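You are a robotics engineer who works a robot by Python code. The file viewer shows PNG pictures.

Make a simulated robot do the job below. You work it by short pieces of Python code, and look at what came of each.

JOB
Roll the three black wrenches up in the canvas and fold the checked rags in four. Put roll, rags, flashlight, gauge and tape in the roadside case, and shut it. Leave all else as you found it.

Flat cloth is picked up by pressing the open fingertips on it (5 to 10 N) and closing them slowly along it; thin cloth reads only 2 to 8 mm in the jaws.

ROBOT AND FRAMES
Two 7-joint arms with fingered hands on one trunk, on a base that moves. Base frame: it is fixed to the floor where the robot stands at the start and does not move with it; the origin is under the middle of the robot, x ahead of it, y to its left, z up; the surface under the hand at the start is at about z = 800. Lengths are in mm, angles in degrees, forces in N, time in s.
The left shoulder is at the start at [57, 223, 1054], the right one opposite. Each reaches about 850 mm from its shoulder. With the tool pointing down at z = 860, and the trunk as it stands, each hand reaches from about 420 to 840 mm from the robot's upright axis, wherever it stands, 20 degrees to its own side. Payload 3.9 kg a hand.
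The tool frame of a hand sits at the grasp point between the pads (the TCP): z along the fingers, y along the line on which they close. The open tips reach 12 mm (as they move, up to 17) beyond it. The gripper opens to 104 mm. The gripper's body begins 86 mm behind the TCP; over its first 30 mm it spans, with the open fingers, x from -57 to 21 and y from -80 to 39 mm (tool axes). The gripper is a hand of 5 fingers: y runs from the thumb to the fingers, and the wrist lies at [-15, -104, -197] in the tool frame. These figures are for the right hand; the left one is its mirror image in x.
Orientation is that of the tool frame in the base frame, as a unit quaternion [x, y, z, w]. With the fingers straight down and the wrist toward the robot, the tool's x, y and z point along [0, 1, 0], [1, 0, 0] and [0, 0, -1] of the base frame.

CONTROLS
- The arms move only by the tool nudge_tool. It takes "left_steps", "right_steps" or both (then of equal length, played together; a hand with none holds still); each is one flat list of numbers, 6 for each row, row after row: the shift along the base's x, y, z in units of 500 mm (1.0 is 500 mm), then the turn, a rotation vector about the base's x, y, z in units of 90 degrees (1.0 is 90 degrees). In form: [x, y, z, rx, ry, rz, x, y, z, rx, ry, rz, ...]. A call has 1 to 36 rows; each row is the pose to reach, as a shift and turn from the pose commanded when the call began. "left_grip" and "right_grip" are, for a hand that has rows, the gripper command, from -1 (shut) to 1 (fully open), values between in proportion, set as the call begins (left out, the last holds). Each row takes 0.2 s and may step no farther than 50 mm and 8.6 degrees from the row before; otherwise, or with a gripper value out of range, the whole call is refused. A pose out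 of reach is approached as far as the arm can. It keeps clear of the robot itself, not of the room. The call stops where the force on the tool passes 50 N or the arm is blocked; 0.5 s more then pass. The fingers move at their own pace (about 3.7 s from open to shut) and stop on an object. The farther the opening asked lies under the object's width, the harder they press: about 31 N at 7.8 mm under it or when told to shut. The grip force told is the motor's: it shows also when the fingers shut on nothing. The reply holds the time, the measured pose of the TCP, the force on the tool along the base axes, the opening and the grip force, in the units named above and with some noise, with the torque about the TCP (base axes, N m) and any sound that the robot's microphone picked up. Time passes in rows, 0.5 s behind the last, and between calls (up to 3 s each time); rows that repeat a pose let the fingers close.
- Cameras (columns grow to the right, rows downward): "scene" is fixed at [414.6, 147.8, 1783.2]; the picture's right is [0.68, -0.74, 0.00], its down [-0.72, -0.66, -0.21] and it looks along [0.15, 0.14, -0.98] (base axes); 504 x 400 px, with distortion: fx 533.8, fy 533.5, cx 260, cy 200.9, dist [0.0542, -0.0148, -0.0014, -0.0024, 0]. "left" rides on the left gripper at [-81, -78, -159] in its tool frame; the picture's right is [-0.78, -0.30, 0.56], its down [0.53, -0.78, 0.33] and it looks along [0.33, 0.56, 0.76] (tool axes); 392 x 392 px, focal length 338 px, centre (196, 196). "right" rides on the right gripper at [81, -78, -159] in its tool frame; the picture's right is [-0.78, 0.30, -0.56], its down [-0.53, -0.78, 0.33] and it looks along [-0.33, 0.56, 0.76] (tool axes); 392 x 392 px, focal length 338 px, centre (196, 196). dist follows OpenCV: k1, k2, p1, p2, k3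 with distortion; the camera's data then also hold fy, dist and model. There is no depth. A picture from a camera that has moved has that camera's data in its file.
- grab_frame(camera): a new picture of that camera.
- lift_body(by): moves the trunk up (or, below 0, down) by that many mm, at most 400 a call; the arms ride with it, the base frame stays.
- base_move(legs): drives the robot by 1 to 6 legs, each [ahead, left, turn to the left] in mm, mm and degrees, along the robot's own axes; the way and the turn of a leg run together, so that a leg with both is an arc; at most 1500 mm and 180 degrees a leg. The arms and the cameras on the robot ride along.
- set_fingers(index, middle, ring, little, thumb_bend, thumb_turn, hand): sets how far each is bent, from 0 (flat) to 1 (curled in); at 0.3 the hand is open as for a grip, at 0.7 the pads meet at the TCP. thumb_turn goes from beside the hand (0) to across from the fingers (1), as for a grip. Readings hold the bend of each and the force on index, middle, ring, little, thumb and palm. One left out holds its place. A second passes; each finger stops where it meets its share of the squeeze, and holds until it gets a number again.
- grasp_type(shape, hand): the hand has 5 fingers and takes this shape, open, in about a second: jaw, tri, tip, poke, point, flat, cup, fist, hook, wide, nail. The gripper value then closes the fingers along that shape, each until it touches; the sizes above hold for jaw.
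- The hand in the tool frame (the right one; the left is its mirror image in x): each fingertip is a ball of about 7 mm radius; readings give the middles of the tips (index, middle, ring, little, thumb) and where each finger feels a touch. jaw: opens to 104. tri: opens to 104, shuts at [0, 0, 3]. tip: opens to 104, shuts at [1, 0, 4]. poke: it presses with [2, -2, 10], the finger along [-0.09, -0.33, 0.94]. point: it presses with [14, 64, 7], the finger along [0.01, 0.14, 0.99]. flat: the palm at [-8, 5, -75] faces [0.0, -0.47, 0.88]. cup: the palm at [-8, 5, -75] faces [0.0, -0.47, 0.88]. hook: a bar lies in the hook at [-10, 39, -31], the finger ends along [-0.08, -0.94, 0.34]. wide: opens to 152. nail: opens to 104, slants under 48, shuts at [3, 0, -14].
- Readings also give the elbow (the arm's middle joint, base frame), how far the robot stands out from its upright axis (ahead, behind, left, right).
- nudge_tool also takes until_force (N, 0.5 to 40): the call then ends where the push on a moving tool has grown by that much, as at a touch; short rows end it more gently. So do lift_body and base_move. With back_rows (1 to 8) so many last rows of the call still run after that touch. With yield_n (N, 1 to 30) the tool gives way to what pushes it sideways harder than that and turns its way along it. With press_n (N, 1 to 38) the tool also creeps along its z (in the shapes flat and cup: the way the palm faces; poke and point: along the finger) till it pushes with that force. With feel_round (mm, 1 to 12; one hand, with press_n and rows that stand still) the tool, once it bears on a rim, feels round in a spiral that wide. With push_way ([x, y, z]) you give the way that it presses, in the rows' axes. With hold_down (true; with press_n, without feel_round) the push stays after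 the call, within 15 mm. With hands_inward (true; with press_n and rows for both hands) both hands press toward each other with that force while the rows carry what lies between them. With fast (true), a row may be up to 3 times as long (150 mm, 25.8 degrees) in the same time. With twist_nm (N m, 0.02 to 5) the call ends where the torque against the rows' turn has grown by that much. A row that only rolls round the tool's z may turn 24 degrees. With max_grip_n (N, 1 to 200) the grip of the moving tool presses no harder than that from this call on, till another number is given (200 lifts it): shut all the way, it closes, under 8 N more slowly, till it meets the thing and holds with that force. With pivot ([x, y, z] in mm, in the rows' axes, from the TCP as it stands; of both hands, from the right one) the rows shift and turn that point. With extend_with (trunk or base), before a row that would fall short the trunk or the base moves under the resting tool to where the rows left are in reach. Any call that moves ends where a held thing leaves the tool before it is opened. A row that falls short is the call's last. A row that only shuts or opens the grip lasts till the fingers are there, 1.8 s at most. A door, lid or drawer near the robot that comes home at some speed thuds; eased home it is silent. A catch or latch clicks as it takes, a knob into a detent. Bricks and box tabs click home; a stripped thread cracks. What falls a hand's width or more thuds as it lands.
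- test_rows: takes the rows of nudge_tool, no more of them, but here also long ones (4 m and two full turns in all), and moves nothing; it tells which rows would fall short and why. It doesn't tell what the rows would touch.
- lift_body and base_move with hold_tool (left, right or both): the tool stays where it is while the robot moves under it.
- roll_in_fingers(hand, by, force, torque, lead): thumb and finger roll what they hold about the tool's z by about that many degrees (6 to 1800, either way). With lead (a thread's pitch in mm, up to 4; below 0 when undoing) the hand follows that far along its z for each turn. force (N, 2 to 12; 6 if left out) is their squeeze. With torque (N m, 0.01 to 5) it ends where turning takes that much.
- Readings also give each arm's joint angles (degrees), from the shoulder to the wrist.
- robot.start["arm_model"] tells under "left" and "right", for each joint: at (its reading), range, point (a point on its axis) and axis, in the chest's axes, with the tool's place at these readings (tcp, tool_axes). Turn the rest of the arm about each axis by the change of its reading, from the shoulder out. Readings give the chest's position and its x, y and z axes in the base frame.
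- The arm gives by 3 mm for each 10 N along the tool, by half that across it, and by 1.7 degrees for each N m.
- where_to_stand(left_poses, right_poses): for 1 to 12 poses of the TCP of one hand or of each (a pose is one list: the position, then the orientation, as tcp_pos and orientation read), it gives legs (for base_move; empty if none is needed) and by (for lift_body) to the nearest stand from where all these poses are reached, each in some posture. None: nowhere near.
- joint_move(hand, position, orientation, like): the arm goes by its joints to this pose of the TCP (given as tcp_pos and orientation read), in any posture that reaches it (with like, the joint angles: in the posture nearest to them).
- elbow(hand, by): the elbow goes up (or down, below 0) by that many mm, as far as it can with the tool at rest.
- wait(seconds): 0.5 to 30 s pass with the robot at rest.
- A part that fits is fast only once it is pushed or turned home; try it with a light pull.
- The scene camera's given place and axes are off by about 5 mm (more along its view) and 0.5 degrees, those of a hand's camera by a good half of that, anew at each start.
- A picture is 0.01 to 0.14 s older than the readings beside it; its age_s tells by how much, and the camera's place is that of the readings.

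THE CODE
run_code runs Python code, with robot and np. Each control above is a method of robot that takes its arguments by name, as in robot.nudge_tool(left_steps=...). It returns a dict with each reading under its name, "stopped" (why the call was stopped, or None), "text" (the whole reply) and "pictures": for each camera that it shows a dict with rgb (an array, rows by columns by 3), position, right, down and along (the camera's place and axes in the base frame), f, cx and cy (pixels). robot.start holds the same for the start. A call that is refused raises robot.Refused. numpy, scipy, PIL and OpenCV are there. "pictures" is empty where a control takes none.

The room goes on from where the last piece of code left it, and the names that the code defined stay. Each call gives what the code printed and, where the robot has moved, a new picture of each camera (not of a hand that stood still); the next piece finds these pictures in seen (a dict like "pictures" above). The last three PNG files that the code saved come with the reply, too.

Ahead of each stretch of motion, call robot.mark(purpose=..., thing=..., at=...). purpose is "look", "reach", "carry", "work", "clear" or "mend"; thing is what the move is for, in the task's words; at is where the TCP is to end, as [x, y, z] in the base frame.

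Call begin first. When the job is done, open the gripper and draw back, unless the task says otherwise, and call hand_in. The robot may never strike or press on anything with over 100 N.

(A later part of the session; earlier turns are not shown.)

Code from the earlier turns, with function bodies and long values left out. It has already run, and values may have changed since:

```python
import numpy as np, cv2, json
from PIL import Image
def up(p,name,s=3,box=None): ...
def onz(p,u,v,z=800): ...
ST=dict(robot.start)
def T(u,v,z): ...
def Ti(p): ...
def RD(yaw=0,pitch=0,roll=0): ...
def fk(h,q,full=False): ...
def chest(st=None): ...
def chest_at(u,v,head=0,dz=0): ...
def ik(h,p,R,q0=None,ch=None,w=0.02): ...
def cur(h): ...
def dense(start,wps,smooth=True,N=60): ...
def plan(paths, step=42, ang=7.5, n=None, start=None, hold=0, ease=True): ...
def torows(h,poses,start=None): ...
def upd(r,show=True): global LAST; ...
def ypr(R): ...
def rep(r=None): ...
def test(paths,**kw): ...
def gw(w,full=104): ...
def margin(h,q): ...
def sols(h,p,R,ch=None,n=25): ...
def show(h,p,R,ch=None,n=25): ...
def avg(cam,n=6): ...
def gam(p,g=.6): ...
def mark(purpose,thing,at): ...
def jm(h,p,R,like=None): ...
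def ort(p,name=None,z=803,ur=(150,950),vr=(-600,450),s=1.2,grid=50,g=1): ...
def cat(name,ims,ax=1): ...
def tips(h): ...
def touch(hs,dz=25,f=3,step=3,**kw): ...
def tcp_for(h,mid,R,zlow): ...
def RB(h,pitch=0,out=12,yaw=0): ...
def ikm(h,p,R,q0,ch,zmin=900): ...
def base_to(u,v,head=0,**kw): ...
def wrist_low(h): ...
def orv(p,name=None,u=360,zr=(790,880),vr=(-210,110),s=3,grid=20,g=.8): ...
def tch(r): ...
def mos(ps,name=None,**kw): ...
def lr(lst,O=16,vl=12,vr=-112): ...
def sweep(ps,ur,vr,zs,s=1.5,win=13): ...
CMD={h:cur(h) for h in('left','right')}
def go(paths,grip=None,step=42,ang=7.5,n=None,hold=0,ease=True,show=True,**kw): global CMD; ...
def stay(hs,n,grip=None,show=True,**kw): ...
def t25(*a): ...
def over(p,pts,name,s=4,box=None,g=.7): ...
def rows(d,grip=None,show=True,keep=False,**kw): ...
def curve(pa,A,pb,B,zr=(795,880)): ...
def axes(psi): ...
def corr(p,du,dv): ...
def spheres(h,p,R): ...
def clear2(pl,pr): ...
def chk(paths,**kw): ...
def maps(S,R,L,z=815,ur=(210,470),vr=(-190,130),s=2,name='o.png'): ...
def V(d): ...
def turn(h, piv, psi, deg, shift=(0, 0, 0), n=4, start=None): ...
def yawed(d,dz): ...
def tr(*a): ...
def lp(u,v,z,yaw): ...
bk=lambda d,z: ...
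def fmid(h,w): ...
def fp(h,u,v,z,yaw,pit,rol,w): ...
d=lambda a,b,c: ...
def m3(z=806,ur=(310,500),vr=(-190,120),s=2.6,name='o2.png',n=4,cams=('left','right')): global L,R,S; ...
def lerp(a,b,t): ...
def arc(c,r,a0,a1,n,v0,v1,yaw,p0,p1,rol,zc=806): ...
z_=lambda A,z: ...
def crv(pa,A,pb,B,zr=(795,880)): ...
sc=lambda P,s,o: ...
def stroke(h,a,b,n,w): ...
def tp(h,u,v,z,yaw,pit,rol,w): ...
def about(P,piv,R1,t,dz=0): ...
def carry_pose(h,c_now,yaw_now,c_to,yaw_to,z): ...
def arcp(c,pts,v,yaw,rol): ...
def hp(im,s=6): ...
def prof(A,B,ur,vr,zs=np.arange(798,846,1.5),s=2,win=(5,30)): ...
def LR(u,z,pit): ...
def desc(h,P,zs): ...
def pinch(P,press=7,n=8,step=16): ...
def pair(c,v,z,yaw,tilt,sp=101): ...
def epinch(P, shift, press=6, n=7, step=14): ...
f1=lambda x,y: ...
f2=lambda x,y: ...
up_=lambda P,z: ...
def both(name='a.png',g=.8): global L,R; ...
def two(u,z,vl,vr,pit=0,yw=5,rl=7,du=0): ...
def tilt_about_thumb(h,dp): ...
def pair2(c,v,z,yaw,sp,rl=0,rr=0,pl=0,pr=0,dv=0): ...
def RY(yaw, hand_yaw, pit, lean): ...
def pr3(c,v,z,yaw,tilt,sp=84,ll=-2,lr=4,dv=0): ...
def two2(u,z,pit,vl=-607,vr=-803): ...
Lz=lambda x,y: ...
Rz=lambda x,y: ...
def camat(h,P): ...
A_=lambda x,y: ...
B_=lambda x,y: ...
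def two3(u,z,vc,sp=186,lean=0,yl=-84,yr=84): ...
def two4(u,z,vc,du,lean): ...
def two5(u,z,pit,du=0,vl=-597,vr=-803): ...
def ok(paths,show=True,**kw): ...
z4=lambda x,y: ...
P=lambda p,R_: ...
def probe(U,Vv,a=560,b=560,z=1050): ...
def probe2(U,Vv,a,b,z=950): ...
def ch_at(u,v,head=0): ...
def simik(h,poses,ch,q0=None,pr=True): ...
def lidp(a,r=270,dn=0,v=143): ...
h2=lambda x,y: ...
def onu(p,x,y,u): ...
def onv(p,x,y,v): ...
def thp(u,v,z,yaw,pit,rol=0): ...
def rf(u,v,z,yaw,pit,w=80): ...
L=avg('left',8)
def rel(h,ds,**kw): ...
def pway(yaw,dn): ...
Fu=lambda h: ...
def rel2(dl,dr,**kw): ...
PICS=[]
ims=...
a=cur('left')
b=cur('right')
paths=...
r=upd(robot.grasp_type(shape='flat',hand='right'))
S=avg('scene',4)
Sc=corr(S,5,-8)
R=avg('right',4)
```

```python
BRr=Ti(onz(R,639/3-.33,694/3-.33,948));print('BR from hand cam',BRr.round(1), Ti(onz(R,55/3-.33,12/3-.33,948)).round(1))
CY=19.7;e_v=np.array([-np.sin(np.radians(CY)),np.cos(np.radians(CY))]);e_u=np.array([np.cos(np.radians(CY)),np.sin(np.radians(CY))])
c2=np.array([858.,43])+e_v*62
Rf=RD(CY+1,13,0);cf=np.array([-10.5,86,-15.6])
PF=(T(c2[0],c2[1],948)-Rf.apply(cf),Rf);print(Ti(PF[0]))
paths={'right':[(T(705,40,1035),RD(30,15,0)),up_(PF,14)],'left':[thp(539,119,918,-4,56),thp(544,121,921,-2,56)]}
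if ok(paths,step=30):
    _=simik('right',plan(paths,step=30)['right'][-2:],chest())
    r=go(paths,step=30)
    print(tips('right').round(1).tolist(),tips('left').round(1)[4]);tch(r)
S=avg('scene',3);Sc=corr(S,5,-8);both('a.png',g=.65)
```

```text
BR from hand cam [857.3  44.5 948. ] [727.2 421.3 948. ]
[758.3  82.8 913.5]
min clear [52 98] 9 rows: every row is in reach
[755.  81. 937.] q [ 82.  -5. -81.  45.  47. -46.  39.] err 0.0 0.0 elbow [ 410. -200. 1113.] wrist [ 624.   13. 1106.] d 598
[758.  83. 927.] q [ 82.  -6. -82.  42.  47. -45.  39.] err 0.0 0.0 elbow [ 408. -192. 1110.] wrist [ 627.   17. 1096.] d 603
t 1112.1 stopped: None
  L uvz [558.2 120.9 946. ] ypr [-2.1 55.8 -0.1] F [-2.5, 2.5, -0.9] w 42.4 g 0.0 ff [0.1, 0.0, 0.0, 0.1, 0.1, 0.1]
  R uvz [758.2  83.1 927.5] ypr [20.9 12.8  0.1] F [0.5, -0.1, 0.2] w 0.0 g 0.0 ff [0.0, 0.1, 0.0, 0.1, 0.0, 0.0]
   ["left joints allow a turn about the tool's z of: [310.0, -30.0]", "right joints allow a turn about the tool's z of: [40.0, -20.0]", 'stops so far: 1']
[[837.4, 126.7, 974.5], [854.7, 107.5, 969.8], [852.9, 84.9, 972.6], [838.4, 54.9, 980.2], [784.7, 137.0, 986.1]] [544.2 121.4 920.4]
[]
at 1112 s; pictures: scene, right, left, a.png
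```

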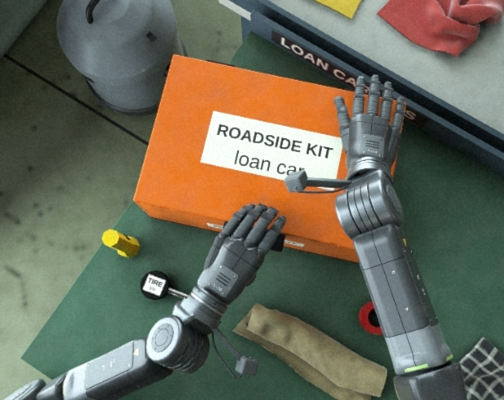

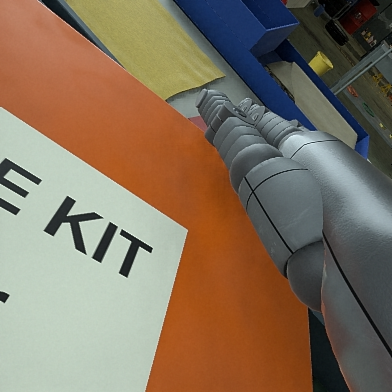

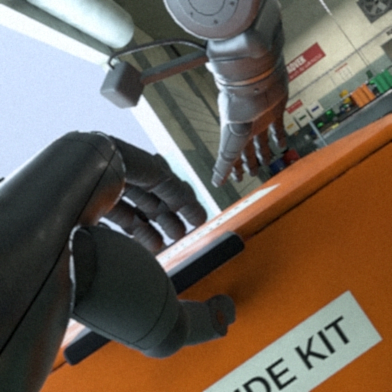

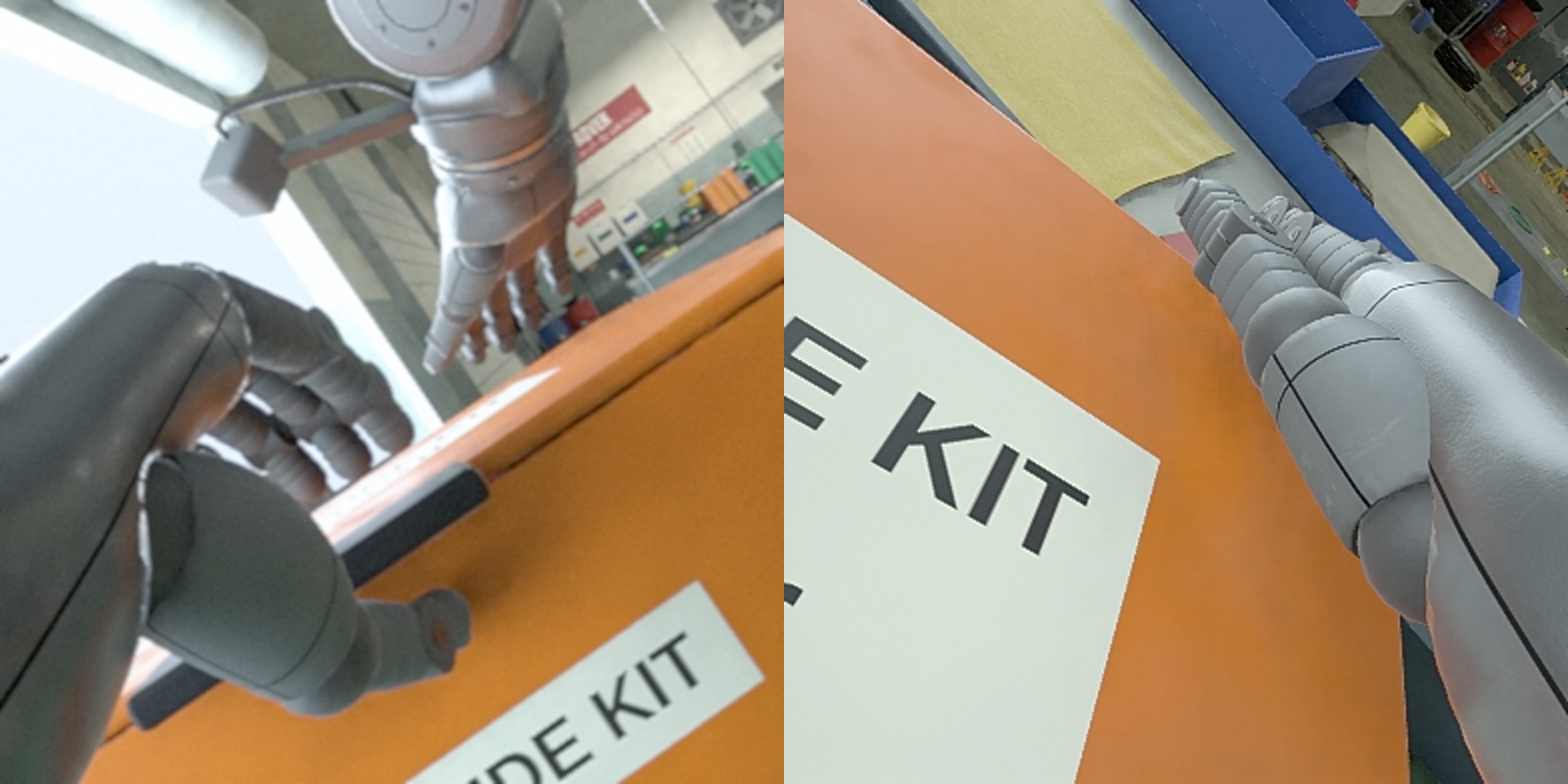

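```python
mark('work','roadside case',PF[0])
r=rel('right',[[0,0,-5],[0,0,-9],[0,0,-13],[0,0,-17],[0,0,-21]],until_force=5)
print(tips('right').round(1).tolist());tch(r)
r=stay('right',8,None,press_n=37,push_way=pway(180+CY,66),hold_down=True)
print(tips('right').round(1).tolist(),Fu('right'),ST['right_finger forces']);tch(r)
def lift(ds,**kw):
    r=upd(robot.nudge_tool(left_steps=[float(x) for d in ds for x in np.r_[V(d)/500,0,0,0]],**kw),False);CMD['left']=None
    snd=[l for l in r['text'].split('\n') if any(w in l for w in ('sound','heard','click'))]
    print(r['time'],r['stopped'],'L',tips('left')[4].round(1),Fu('left'),ST['left_finger forces'],'R',tips('right')[1].round(1),Fu('right'),snd)
    return r,snd
mark('work','roadside case lid',cur('left')[0]+[0,0,26])
FR_=[]
for ds in ([[0,0,4],[0,0,8],[0,0,12]],[[0,0,3],[0,0,6]],[[0,0,3],[0,0,6]]):
    r,snd=lift(ds)
    FR_.append(robot.grab_frame(camera='left')['pictures']['left'])
    if snd or r['stopped']: break
cat('a.png',[cv2.resize(gam(p,.65)['rgb'][100:392,150:392],None,fx=2.2,fy=2.2,interpolation=cv2.INTER_CUBIC) for p in FR_])
```

```text
t 1114.4 stopped: None
  L uvz [558.6 121.4 945.8] ypr [-2.1 55.8 -0.1] F [-2.3, 2.4, -0.6] w 42.4 g 0.0 ff [0.0, 0.1, 0.1, 0.0, 0.0, 0.0]
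  R uvz [758.   82.4 906.4] ypr [20.9 12.8  0.1] F [0.5, 0.0, 0.4] w 0.0 g 0.0 ff [0.1, 0.0, 0.0, 0.0, 0.0, 0.1]
   ["right joints allow a turn about the tool's z of: [40.0, -20.0]", 'stops so far: 1']
[[837.3, 126.0, 953.4], [854.5, 106.8, 948.7], [852.7, 84.2, 951.5], [838.2, 54.2, 959.1], [784.5, 136.3, 965.0]]
[]
t 1116.5 stopped: None
  L uvz [558.8 121.8 945.5] ypr [-2.1 55.7 -0. ] F [-2.2, 2.5, -0.7] w 42.4 g 0.1 ff [0.1, 0.0, 0.0, 0.1, 0.0, 0.1]
  R uvz [754.3  81.5 894.9] ypr [21.1 15.9 -0.4] F [24.0, 13.0, 29.4] w 0.0 g 0.0 ff [13.2, 8.7, 9.6, 3.3, 2.0, 0.0]
   ["right joints allow a turn about the tool's z of: [40.0, -20.0]", 'stops so far: 1']
[[832.6, 125.0, 952.5], [850.4, 107.2, 948.3], [850.7, 83.6, 952.1], [833.6, 54.0, 953.6], [778.5, 135.8, 955.8]] [25.9  8.5 29.4] [13.2, 8.7, 9.6, 3.3, 2.0, 0.0]
['right_touch: [[12.0, 98.1, -27.6], [-11.1, 98.4, -28.0], [-32.8, 97.0, -28.1], [-54.9, 76.0, -34.3], [43.2, 55.6, -40.2]]']
1117.6 None L [541.1 121.9 927.2] [-2.9  3.4 -6.1] [0.0, 0.0, 0.0, 0.0, 5.1, 0.1] R [848.1 106.3 946. ] [24.1  7.4 32. ] []
1118.5 None L [540.7 121.5 930.2] [ -4.6   3.  -14.3] [0.0, 0.1, 0.1, 0.1, 13.3, 0.0] R [848.1 106.1 946.3] [24.3  7.  31.6] []
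1119.7 None L [545.1 122.  946.8] [-4.8  2.2 -4.4] [0.0, 0.0, 0.0, 0.1, 4.6, 0.0] R [848.  105.6 947.3] [22.4  6.7 30.8] []
at 1120 s; pictures: scene, right, left, a.png
```

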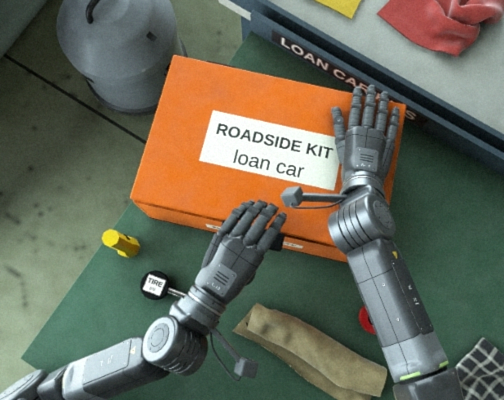

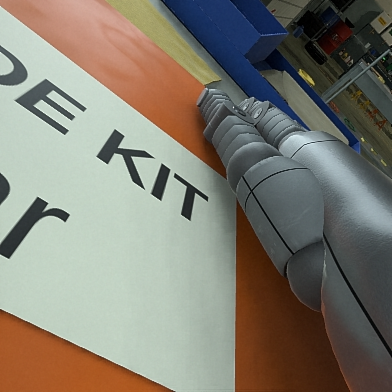

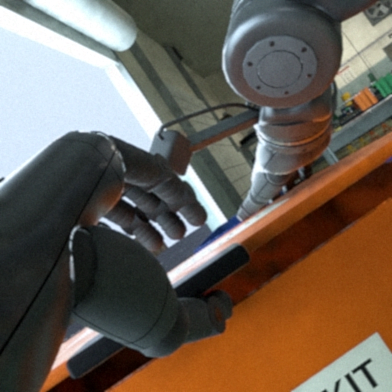

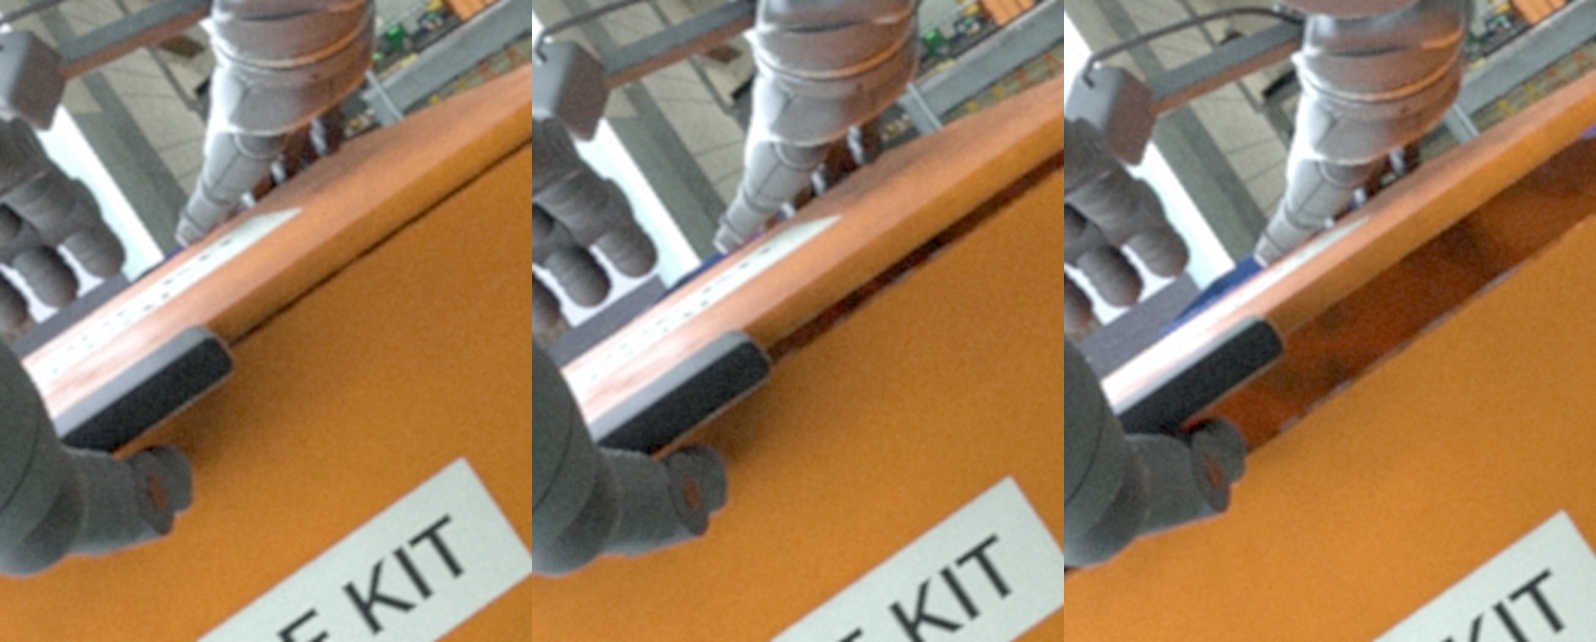

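```python
H0=np.array([855.,43.5])   # back right corner, on the hinge line
def lidpt(a,r,dn,y,H=None,cy=None):
    H=H0 if H is None else H;cy=np.radians(CY if cy is None else cy);eu=np.array([np.cos(cy),np.sin(cy)]);ev=np.array([-np.sin(cy),np.cos(cy)])
    a=np.radians(a);x=-r*np.cos(a)+dn*np.sin(a);p=H+eu*x+ev*y
    return p[0],p[1],940+r*np.sin(a)+dn*np.cos(a)
b=cur('right');CMD['right']=(b[0]+V([-5,-2,-6]),RD(21,13,0))
paths={'right':[(T(748,76,945),RD(21,13,0)),(T(630,-50,985),RD(18,10,0)),(T(485,-125,975),RD(15,5,0))],'left':[thp(*lidpt(a,265,-9,178),-2,56) for a in (4,6,10)]}
if ok(paths):
    mark('work','roadside case lid',T(*lidpt(60,255,-9,178)))
    r=go(paths)
    print(Fu('left'),tips('left').round(1)[4]);tch(r)
    W=[thp(*lidpt(a,r_,-9,178),yw,p_) for a,r_,yw,p_ in [(20,264,0,55),(30,262,2,53),(40,260,4,50),(50,257,6,48),(60,255,8,45)]]
    if ok({'left':W},step=30):
        r=go({'left':W},step=30)
        print(Fu('left'),tips('left').round(1)[4],Ti(ST['left_elbow']).round());tch(r)
both('a.png',g=.65)
```

```text
min clear [23 78] 11 rows: every row is in reach
t 1123.1 stopped: None
  L uvz [ 560.4  121.  1000.9] ypr [-2.1 56.   0. ] F [-4.6, 3.3, -3.4] w 42.2 g 0.1 ff [0.1, 0.0, 0.0, 0.1, 3.1, 0.1]
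  R uvz [ 479.9 -126.4  957.5] ypr [14.6  5.1 -0.3] F [0.3, 0.2, 0.4] w 0.0 g 0.1 ff [0.0, 0.0, 0.0, 0.0, 0.0, 0.1]
   ["left joints allow a turn about the tool's z of: [320.0, -30.0]", "right joints allow a turn about the tool's z of: [100.0, -240.0]", 'stops so far: 1']
[-3.9  4.1 -3.4] [546.1 121.2 974.1]
['left_touch: [-, -, -, -, [0.9, -30.6, -27.5]]']
min clear [ 71 207] 9 rows: every row is in reach
t 1125.4 stopped: None
  L uvz [ 686.8  165.8 1179.6] ypr [ 7.7 44.7  0.4] F [-4.5, 0.1, -0.5] w 41.8 g 0.0 ff [0.0, 0.0, 0.1, 0.0, 2.5, 0.0]
  R uvz [ 480.4 -127.   956.9] ypr [14.7  5.1 -0.1] F [0.1, 0.0, 0.4] w 0.0 g 0.2 ff [0.1, 0.0, 0.1, 0.0, 0.0, 0.0]
   ["left joints allow a turn about the tool's z of: [230.0, -110.0]", 'stops so far: 1']
[-4.4  0.9 -0.5] [ 669.4  162.7 1157.5] [360. 263. 989.]
['left_touch: [-, -, -, -, [0.5, -22.2, 3.7]]']
at 1125 s; pictures: scene, right, left, a.png
```

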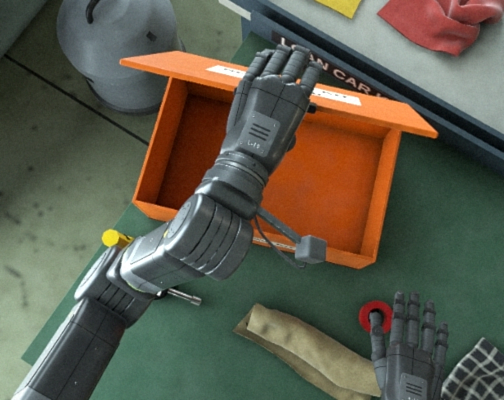

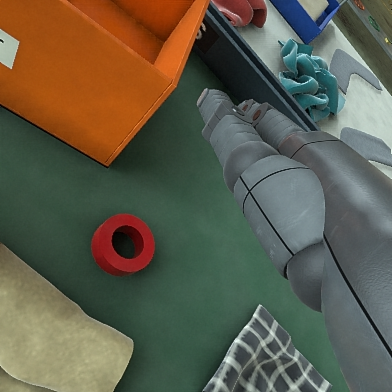

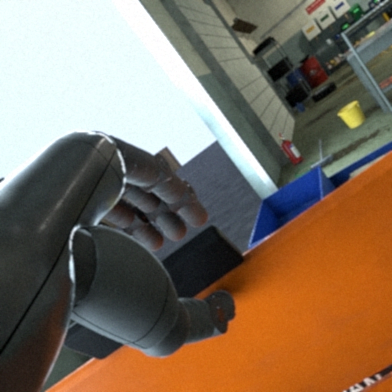

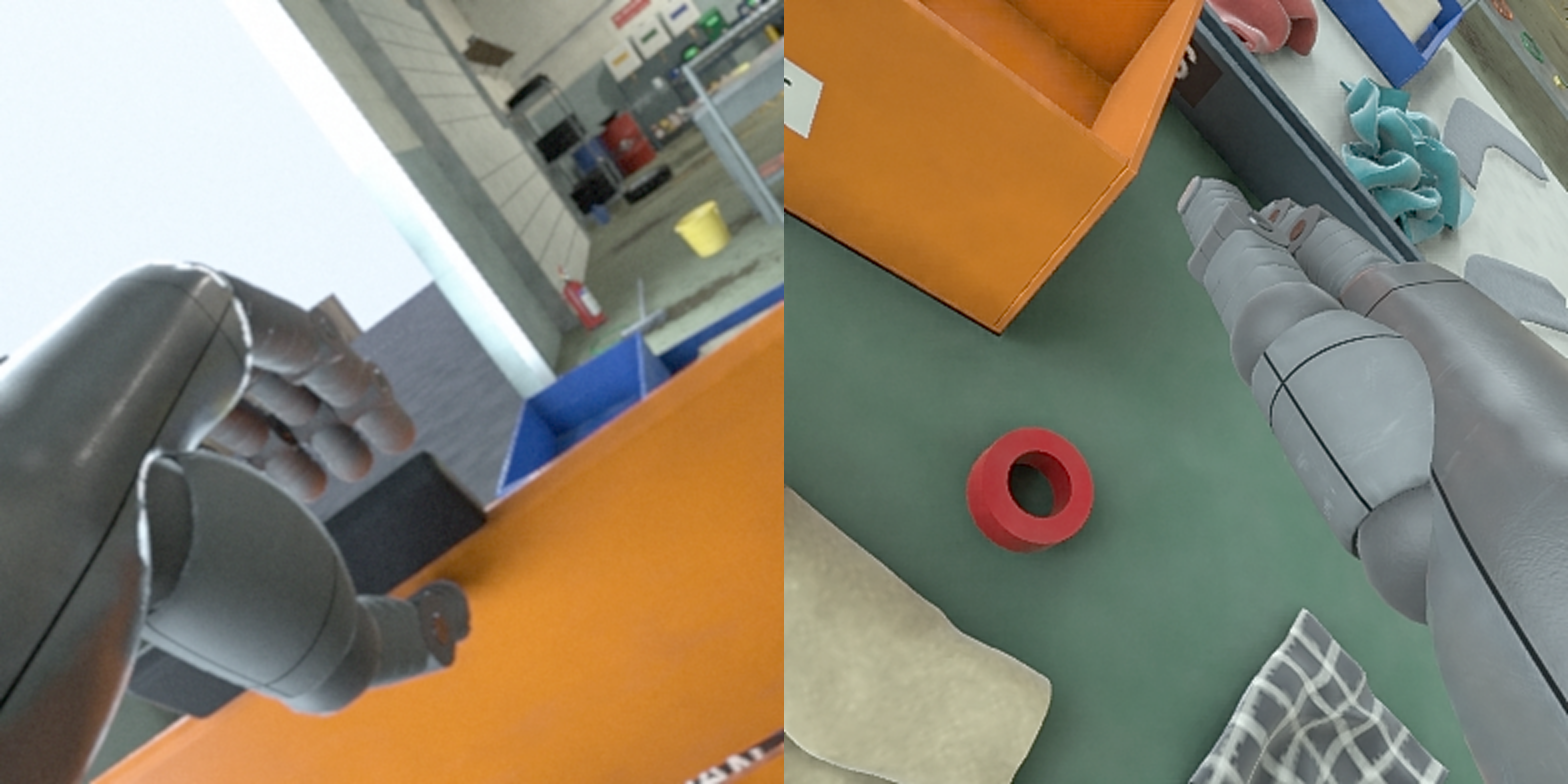

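```python
mark('work','roadside case lid',T(*lidpt(104,250,-9,178)))
W=[thp(*lidpt(a,r_,-9,178),yw,p_) for a,r_,yw,p_ in [(70,253,10,42),(80,251,11,39),(92,250,12,37)]]
if ok({'left':W},step=30):
    r=go({'left':W},step=30,grip={'left':gw(34)})
    print(Fu('left'),tips('left').round(1)[4],ST['left_finger forces'],Ti(ST['left_elbow']).round());tch(r)
    W=[thp(*lidpt(a,250,-9,178),12,p_) for a,p_ in [(98,36),(104,36)]]
    if ok({'left':W},step=8):
        r=go({'left':W},step=8,until_force=2.5,ease=False)
        print(Fu('left'),tips('left').round(1)[4],ST['left_finger forces'],Ti(ST['left_elbow']).round());tch(r)
both('a.png',g=.65)
```

```text
min clear [213 272] 6 rows: every row is in reach
t 1127.1 stopped: None
  L uvz [ 814.5  217.3 1208.3] ypr [12.3 37.1 -0.1] F [-4.0, 0.2, -1.4] w 39.7 g 0.2 ff [0.0, 0.0, 0.0, 0.0, 1.8, 0.0]
  R uvz [ 480.5 -126.9  957. ] ypr [14.7  5.1 -0.1] F [0.3, 0.1, 0.3] w 0.0 g 0.0 ff [0.0, 0.0, 0.0, 0.1, 0.1, 0.0]
   ["left joints allow a turn about the tool's z of: [80.0, -70.0]", 'stops so far: 1']
[-3.9  0.9 -1.4] [ 789.9  212.5 1184.7] [0.0, 0.0, 0.0, 0.0, 1.8, 0.0] [ 406.  261. 1093.]
['left_touch: [-, -, -, -, [1.6, -28.9, 8.1]]']
min clear [336 358] 9 rows: every row is in reach
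t 1129.8 stopped: stopped in row 7 (left hand): the force on the tool changed by as much as was asked; the commanded pose now lies on the row's line, as far along as the tool got
  L uvz [ 851.4  225.7 1213.2] ypr [11.9 36.  -0.2] F [-4.6, 0.8, 0.3] w 32.3 g 0.0 ff [0.0, 0.0, 0.0, 0.0, 2.5, 0.1]
  R uvz [ 480.3 -126.9  957.1] ypr [14.7  5.1 -0.1] F [0.2, 0.2, 0.4] w 0.0 g 0.0 ff [0.0, 0.0, 0.1, 0.1, 0.0, 0.0]
   ["left joints allow a turn about the tool's z of: [60.0, -50.0]", 'stops so far: 1', "stopped in row 7 (left hand): the force on the tool changed by as much as was asked; the commanded pose now lies on the row's line, as far along as the tool got"]
[-4.4  1.6  0.3] [ 833.1  220.4 1196.2] [0.0, 0.0, 0.0, 0.0, 2.5, 0.1] [ 414.  249. 1129.]
['left_touch: [-, -, -, -, [0.4, -22.2, 8.1]]']
at 1130 s; pictures: scene, left, a.png
```

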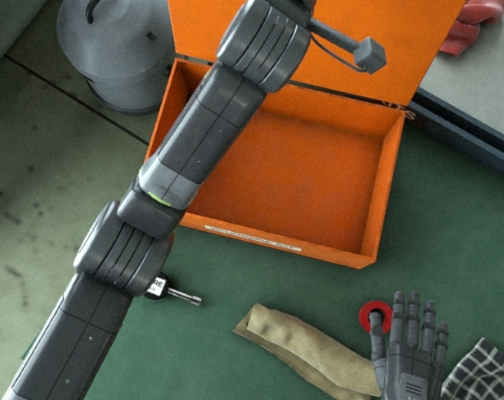

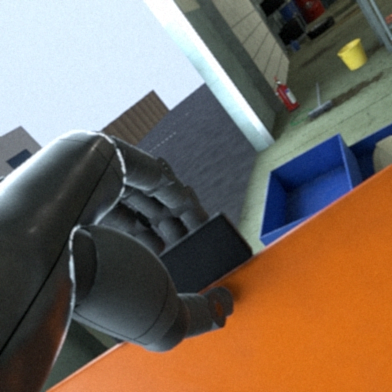

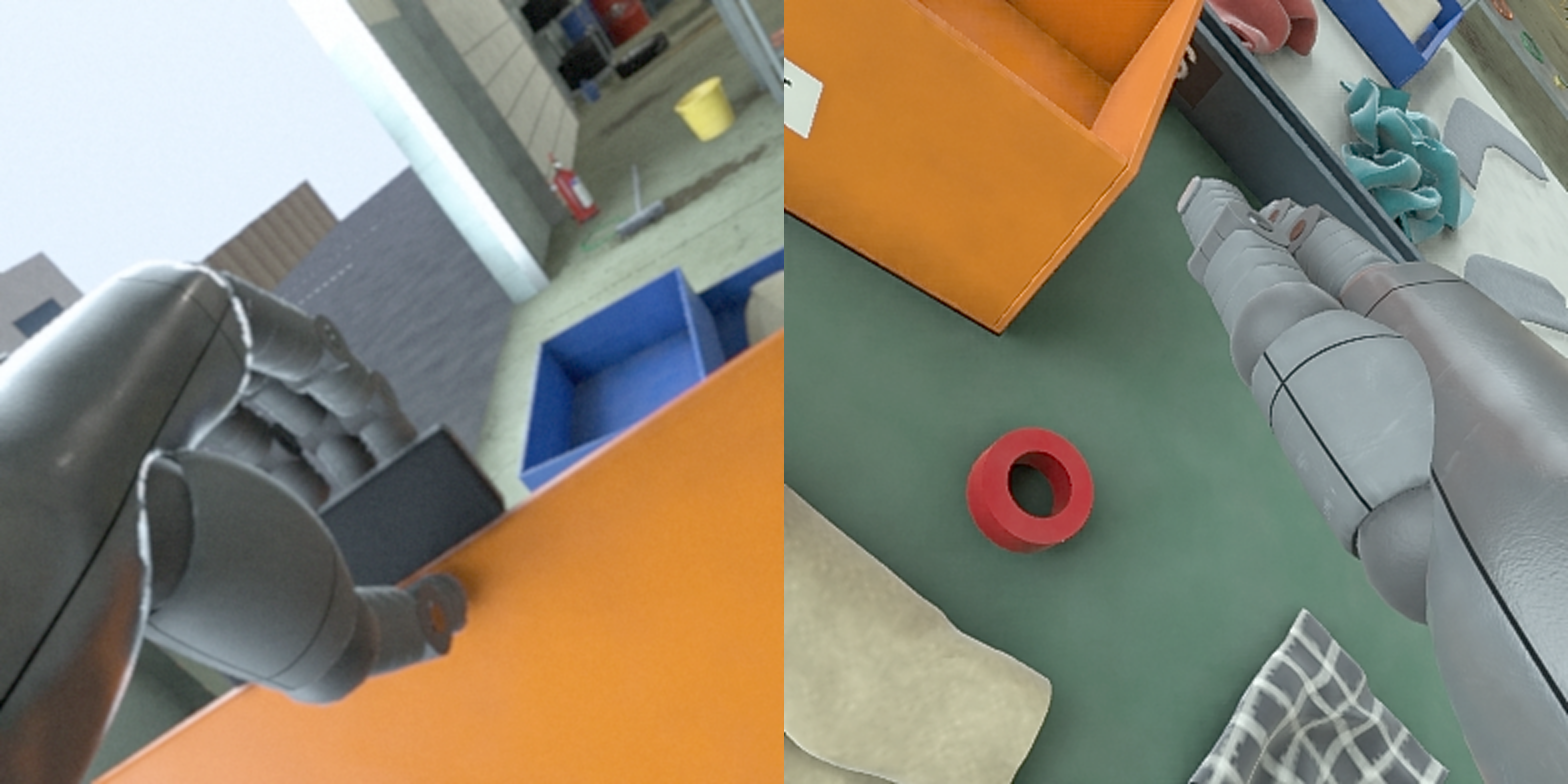

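```python
a=cur('left');CMD['left']=a
def cpt(x,y,z,FRc=None,cy=None):
    # case coordinates: x from the outer front face inward, y from the outer right face to the left
    FRc=FR0 if FRc is None else FRc;c=np.radians(CY if cy is None else cy)
    return T(FRc[0]+x*np.cos(c)-y*np.sin(c),FRc[1]+x*np.sin(c)+y*np.cos(c),z)
FR0=np.array([612.,-44.5])
mark('clear','roadside case lid',cpt(5,305,985))
r=upd(robot.grasp_type(shape='jaw',hand='right'),False)
paths={'left':[(a[0]+V([-4,-1,24]),a[1]),(a[0]+V([-70,-10,30]),RD(13,30,0)),(T(640,235,1130),RD(17,12,-3)),(cpt(5,305,985),RD(CY,0,-4))],
       'right':[(T(490,-118,975),RD(15,4,0)),(T(510,-95,995),RD(16,3,1)),(T(560,-20,1005),RD(18,1,3)),(cpt(5,75,985),RD(CY,0,4))]}
good=ok(paths);pl=plan(paths)
_=simik('left',pl['left'][::2],chest());_=simik('right',pl['right'][::3],chest())
```

```text
min clear [ 38 188] 13 rows: every row is in reach
[ 848.  225. 1236.] q [ 85.  10. -20.  54.   2. -64.  21.] err 0.0 0.0 elbow [ 417.  245. 1145.] wrist [ 649.  198. 1334.] d 580
[ 773.  217. 1243.] q [ 82.  12. -19.  72.   4. -85.  21.] err 0.0 0.0 elbow [ 413.  257. 1126.] wrist [ 588.  189. 1364.] d 532
[ 708.  225. 1203.] q [  75.   14.  -16.   88.    6. -101.   23.] err 0.0 0.0 elbow [ 402.  274. 1089.] wrist [ 540.  201. 1349.] d 482
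[ 654.  233. 1145.] q [  66.   17.  -13.  100.    8. -111.   25.] err 0.0 0.0 elbow [ 383.  286. 1042.] wrist [ 505.  213. 1310.] d 436
[ 599.  239. 1088.] q [  60.   33.  -23.  112.   28. -113.   44.] err 0.0 0.0 elbow [ 339.  371. 1035.] wrist [ 465.  223. 1267.] d 386
[ 547.  243. 1029.] q [  50.   40.  -22.  122.   34. -113.   53.] err 0.0 0.0 elbow [ 294.  403. 1008.] wrist [ 429.  231. 1218.] d 341
[514. 244. 985.] q [  40.   42.  -20.  127.   35. -112.   56.] err 0.0 0.0 elbow [259. 414. 985.] wrist [ 406.  236. 1181.] d 315
[ 489. -119.  973.] q [ 85.  44. -83. 131.  48. -82.  72.] err 0.0 0.0 elbow [ 336. -463. 1136.] wrist [ 378. -164. 1163.] d 300
[ 525.  -73. 1000.] q [ 88.  35. -80. 119.  55. -81.  68.] err 0.0 0.0 elbow [ 369. -420. 1149.] wrist [ 423. -125. 1192.] d 355
[ 556.  -27. 1005.] q [ 89.  26. -80. 107.  57. -79.  65.] err 0.0 0.0 elbow [ 393. -375. 1152.] wrist [ 460.  -83. 1199.] d 405
[579.   8. 999.] q [ 89.  20. -81.  98.  57. -77.  62.] err 0.0 0.0 elbow [ 405. -340. 1150.] wrist [ 487.  -52. 1194.] d 443
[591.  28. 985.] q [ 88.  16. -81.  93.  56. -74.  60.] err 0.0 0.0 elbow [ 410. -320. 1143.] wrist [ 503.  -34. 1181.] d 464
at 1131 s; pictures: scene, right
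```

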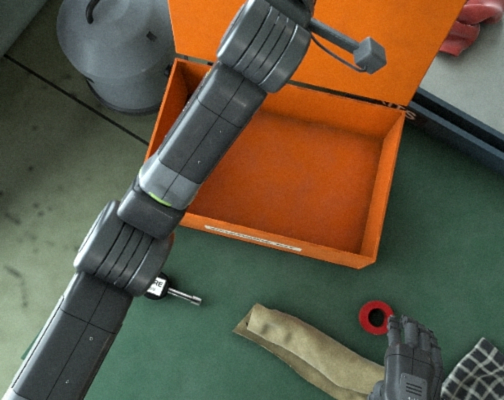

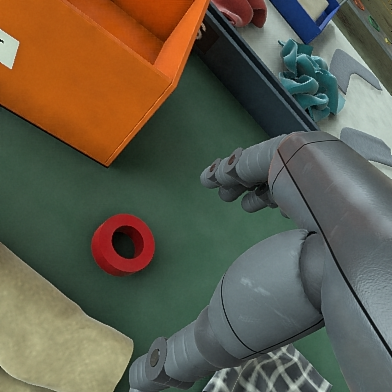

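```python
FLT=np.array([406,331,941.])
def eld(): 
    e=Ti(ST['left_elbow']);d=np.linalg.norm(e-FLT) if e[2]>941 else np.linalg.norm((e-FLT)[:2]);print('left elbow',e.round(),'to flashlight',round(d),ST['left_joint angles']);return d
paths={'left':[(a[0]+V([-4,-1,24]),a[1]),(a[0]+V([-70,-10,30]),RD(13,30,0)),(T(625,237,1120),RD(17,14,-3))],
       'right':[(T(490,-118,975),RD(15,4,0)),(T(510,-95,995),RD(16,3,1)),(T(555,-30,1005),RD(18,3,3))]}
if ok(paths):
    r=go(paths,grip={'left':gw(42),'right':gw(42)});d=eld()
    paths={'left':[(cpt(5,305,985),RD(CY,8,-4))],'right':[(cpt(5,75,985),RD(CY,4,4))]}
    if d>115 and ok(paths):
        mark('reach','roadside case',cpt(5,305,920))
        r=go(paths);eld()
both('a.png',g=.65);S=avg('scene',4);Sc=corr(S,5,-8)
```

```text
min clear [125 223] 9 rows: every row is in reach
t 1134.0 stopped: None
  L uvz [ 625.4  239.4 1119.7] ypr [17.  14.2 -3.1] F [-2.2, 0.3, 0.3] w 41.2 g 0.0 ff [0.0, 0.1, 0.0, 0.0, 0.1, 0.0]
  R uvz [ 553.9  -30.  1005.7] ypr [18.   3.   2.6] F [0.3, 0.1, 0.5] w 42.6 g 0.1 ff [0.0, 0.1, 0.1, 0.0, 0.0, 0.0]
   ["left joints allow a turn about the tool's z of: [200.0, -130.0]", "right joints allow a turn about the tool's z of: [130.0, -200.0]", 'stops so far: 1']
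left elbow [ 363.  314. 1020.] to flashlight 91 [60.3, 21.3, -14.2, 108.9, 12.0, -113.2, 29.8]
at 1134 s; pictures: scene, right, left, a.png
```

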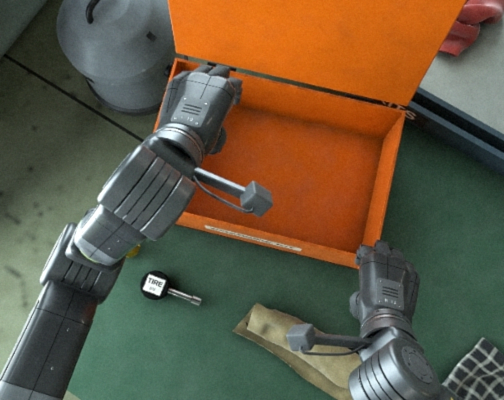

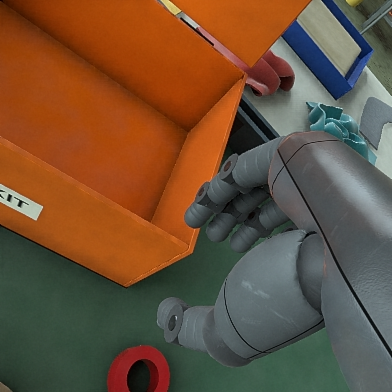

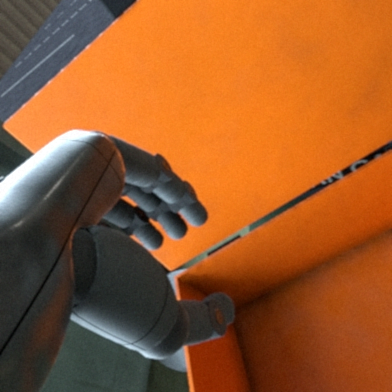

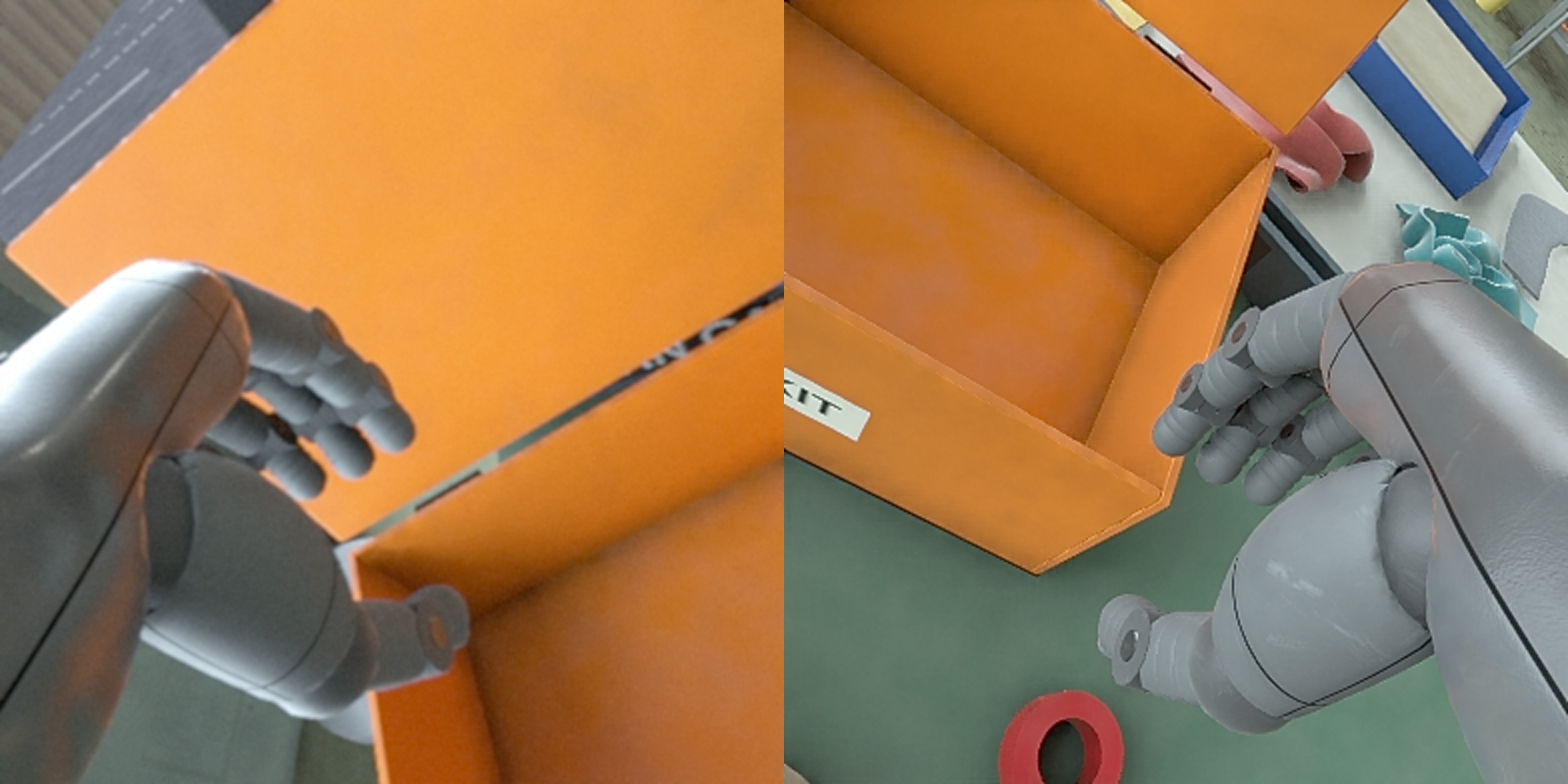

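```python
print('FR top',Ti(onz(R,*h2(1170-784,504),940)).round(1),'FR bottom',Ti(onz(R,*h2(1038-784,574),800)).round(1),'BR top',Ti(onz(R,*h2(1276-784,150),940)).round(1),'inner floor BR',Ti(onz(R,*h2(1160-784,264),806)).round(1))
print('front rim outer',Ti(onz(R,*h2(2,286),940)).round(1),'inner',Ti(onz(R,*h2(2,273),940)).round(1),'BL top',Ti(onz(L,*h2(335,548),940)).round(1),Ti(onz(L,*h2(355,555),940)).round(1))
mark('reach','roadside case',cpt(5,305,920))
r=upd(robot.elbow(hand='left',by=110));d=eld()
paths={'left':[(cpt(5,305,975),RD(CY,6,-4))],'right':[(cpt(5,75,975),RD(CY,4,4))]}
print(ok(paths));_=simik('left',plan(paths)['left'],chest())
```

```text
FR top [603.4 -45.8 940. ] FR bottom [602.9 -46.5 800. ] BR top [847.1  38.6 940. ] inner floor BR [843.3  41.2 806. ]
front rim outer [552.4 104.3 940. ] inner [555.6 108.1 940. ] BL top [726.5 427.9 940. ] [718.1 409.3 940. ]
t 1135.6 stopped: None
  L uvz [ 625.7  239.1 1120.1] ypr [17.2 14.1 -3. ] F [-1.7, 0.6, 0.5] w 41.2 g 0.0 ff [0.0, 0.0, 0.0, 0.0, 0.0, 0.0]
  R uvz [ 554.1  -29.7 1005.7] ypr [18.   3.   2.6] F [0.3, 0.2, 0.3] w 42.6 g 0.1 ff [0.0, 0.0, 0.0, 0.0, 0.0, 0.0]
   ['stops so far: 1']
left elbow [ 326.  429. 1128.] to flashlight 226 [80.0, 47.0, -50.4, 108.8, 42.0, -98.3, 59.9]
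min clear [ 37 190] 6 rows: every row is in reach
True
[ 612.  240. 1103.] q [ 77.  49. -50. 112.  42. -98.  62.] err 0.0 0.0 elbow [ 317.  436. 1120.] wrist [ 465.  219. 1270.] d 387
[ 590.  241. 1074.] q [ 73.  52. -50. 117.  43. -98.  66.] err 0.0 0.0 elbow [ 300.  448. 1108.] wrist [ 447.  221. 1245.] d 363
[ 567.  242. 1045.] q [ 69.  55. -50. 122.  43. -97.  69.] err 0.0 0.0 elbow [ 283.  459. 1099.] wrist [ 430.  223. 1220.] d 341
[ 545.  243. 1015.] q [ 65.  58. -51. 126.  42. -96.  73.] err 0.0 0.0 elbow [ 265.  469. 1091.] wrist [ 412.  225. 1194.] d 321
[523. 244. 986.] q [ 60.  61. -52. 130.  41. -94.  76.] err 0.0 0.0 elbow [ 247.  479. 1085.] wrist [ 394.  228. 1169.] d 302
[514. 244. 975.] q [ 58.  62. -52. 132.  41. -94.  78.] err 0.0 0.0 elbow [ 239.  482. 1084.] wrist [ 387.  229. 1159.] d 296
at 1136 s; pictures: scene
```

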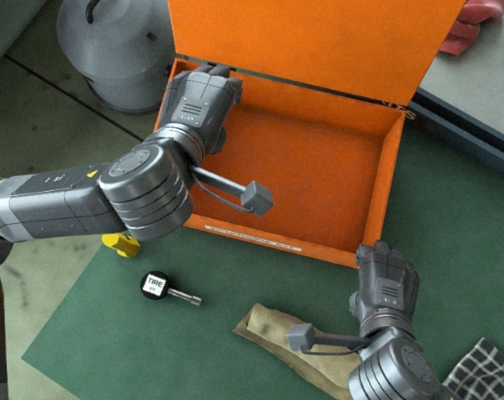

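```python
CY=19.0;FR0=np.array([603.4,-46.])
paths={'left':[(cpt(2.5,305,975),RD(CY,3,-4)),(cpt(2.5,305,922),RD(CY,0,-4))],'right':[(cpt(2.5,75,975),RD(CY,1,4)),(cpt(2.5,75,922),RD(CY,0,4))]}
if ok(paths,step=32):
    r=go(paths,step=32);eld();tch(r)
    print(ST['left_finger forces'],ST['right_finger forces'])
both('a.png',g=.65)
```

```text
min clear [ 38 190] 9 rows: every row is in reach
t 1138.5 stopped: None
  L uvz [505.8 242.1 922.2] ypr [18.8  0.1 -4. ] F [-1.7, 0.4, 0.1] w 41.2 g 0.1 ff [0.0, 0.0, 0.0, 0.1, 0.0, 0.0]
  R uvz [581.   26.1 921.7] ypr [19.  -0.1  4.5] F [0.2, 0.1, 0.3] w 42.6 g 0.1 ff [0.0, 0.0, 0.1, 0.0, 0.0, 0.0]
   ["left joints allow a turn about the tool's z of: [240.0, -90.0]", "right joints allow a turn about the tool's z of: [120.0, -130.0]", 'stops so far: 1']
left elbow [ 229.  482. 1066.] to flashlight 264 [51.6, 61.9, -52.9, 128.8, 40.1, -88.9, 76.7]
[]
[0.0, 0.0, 0.0, 0.1, 0.0, 0.0] [0.0, 0.0, 0.1, 0.0, 0.0, 0.0]
at 1139 s; pictures: scene, right, left, a.png
```

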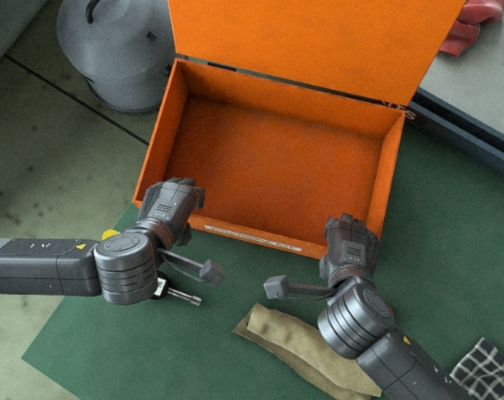

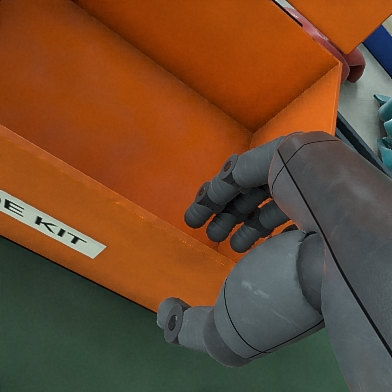

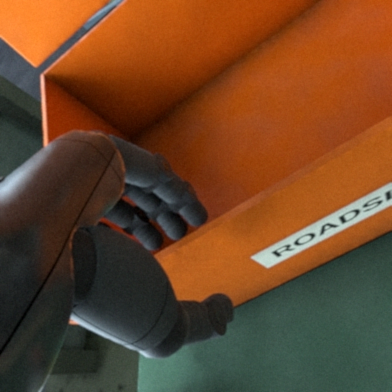

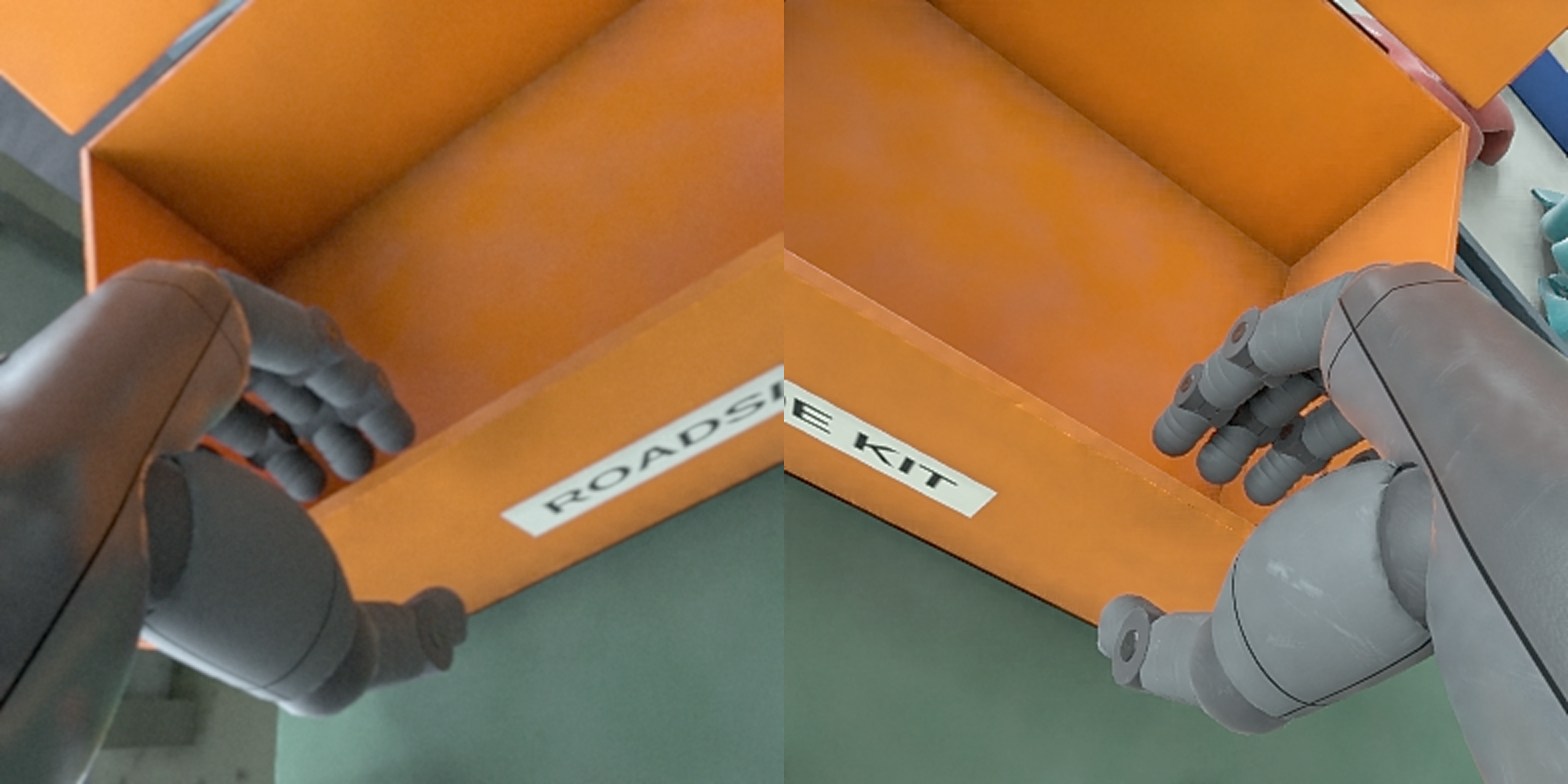

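```python
FR1=np.array([555.,-54.]);CY1=-0.8
mark('mend','roadside case',cpt(2.5,305,922,FR1,CY1))
r=stay(['left','right'],8,-1,max_grip_n=22)
def cw(t,y,rol):
    F=FR0+(FR1-FR0)*t;c=CY+(CY1-CY)*t
    return (cpt(2.5,y,922,F,c),RD(c,0,rol))
paths={'left':[cw(t,305,-4) for t in (.33,.66,1)],'right':[cw(t,75,4) for t in (.33,.66,1)]}
if ok(paths,step=9,ang=3,show=False):
    r=go(paths,step=9,ang=3)
    print(Fu('left'),Fu('right'))
    CMD['left']=CMD['left'];
    r=stay(['left','right'],5,gw(36),max_grip_n=200)
    print(Fu('left'),Fu('right'))
S=avg('scene',4);Sc=corr(S,5,-8);both('a.png',g=.65)
Image.fromarray(ort(Sc,None,z=940,ur=(480,900),vr=(-120,440),s=2,grid=20)).save('o.png')
```

```text
t 1142.3 stopped: None
  L uvz [506.5 242.2 921.6] ypr [18.5  0.1 -4. ] F [0.4, 0.8, 0.2] w 5.2 g 21.9 ff [10.0, 5.1, 2.2, 1.7, 16.9, 0.1]
  R uvz [583.   26.2 921.9] ypr [19.2 -0.   4.4] F [4.8, 2.2, 0.3] w 0.0 g 21.7 ff [12.8, 6.6, 3.0, 2.8, 20.2, 0.0]
   ["left joints allow a turn about the tool's z of: [240.0, -90.0]", "right joints allow a turn about the tool's z of: [120.0, -130.0]", 'stops so far: 1']
t 1144.4 stopped: None
  L uvz [556.2 251.5 922.5] ypr [-0.7 -0.6 -4.1] F [-15.7, -1.2, 2.6] w 3.6 g 21.7 ff [7.0, 1.5, 0.2, 0.0, 22.4, 0.0]
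  R uvz [560.   23.  922.3] ypr [-0.2  0.4  4. ] F [9.6, 9.2, 0.1] w 0.0 g 21.7 ff [12.1, 7.6, 4.7, 4.0, 17.9, 0.0]
   ["left joints allow a turn about the tool's z of: [200.0, -130.0]", "right joints allow a turn about the tool's z of: [120.0, -180.0]", 'stops so far: 1']
[-15.7   1.6   2.6] [11.1  7.3  0.1]
t 1148.2 stopped: None
  L uvz [556.3 251.2 922.5] ypr [-0.7 -0.8 -4.1] F [-1.9, 0.2, 0.2] w 35.5 g 0.0 ff [0.0, 0.0, 0.0, 0.0, 0.0, 0.0]
  R uvz [560.6  21.9 921.7] ypr [-0.8  0.2  3.8] F [0.0, -0.1, 0.2] w 34.9 g 0.2 ff [0.0, 0.0, 0.0, 0.0, 0.1, 0.0]
   ["left joints allow a turn about the tool's z of: [200.0, -130.0]", "right joints allow a turn about the tool's z of: [120.0, -170.0]", 'stops so far: 1']
[-1.8  0.5  0.2] [-0.  -0.1  0.2]
at 1148 s; pictures: scene, right, left, a.png, o.png
```

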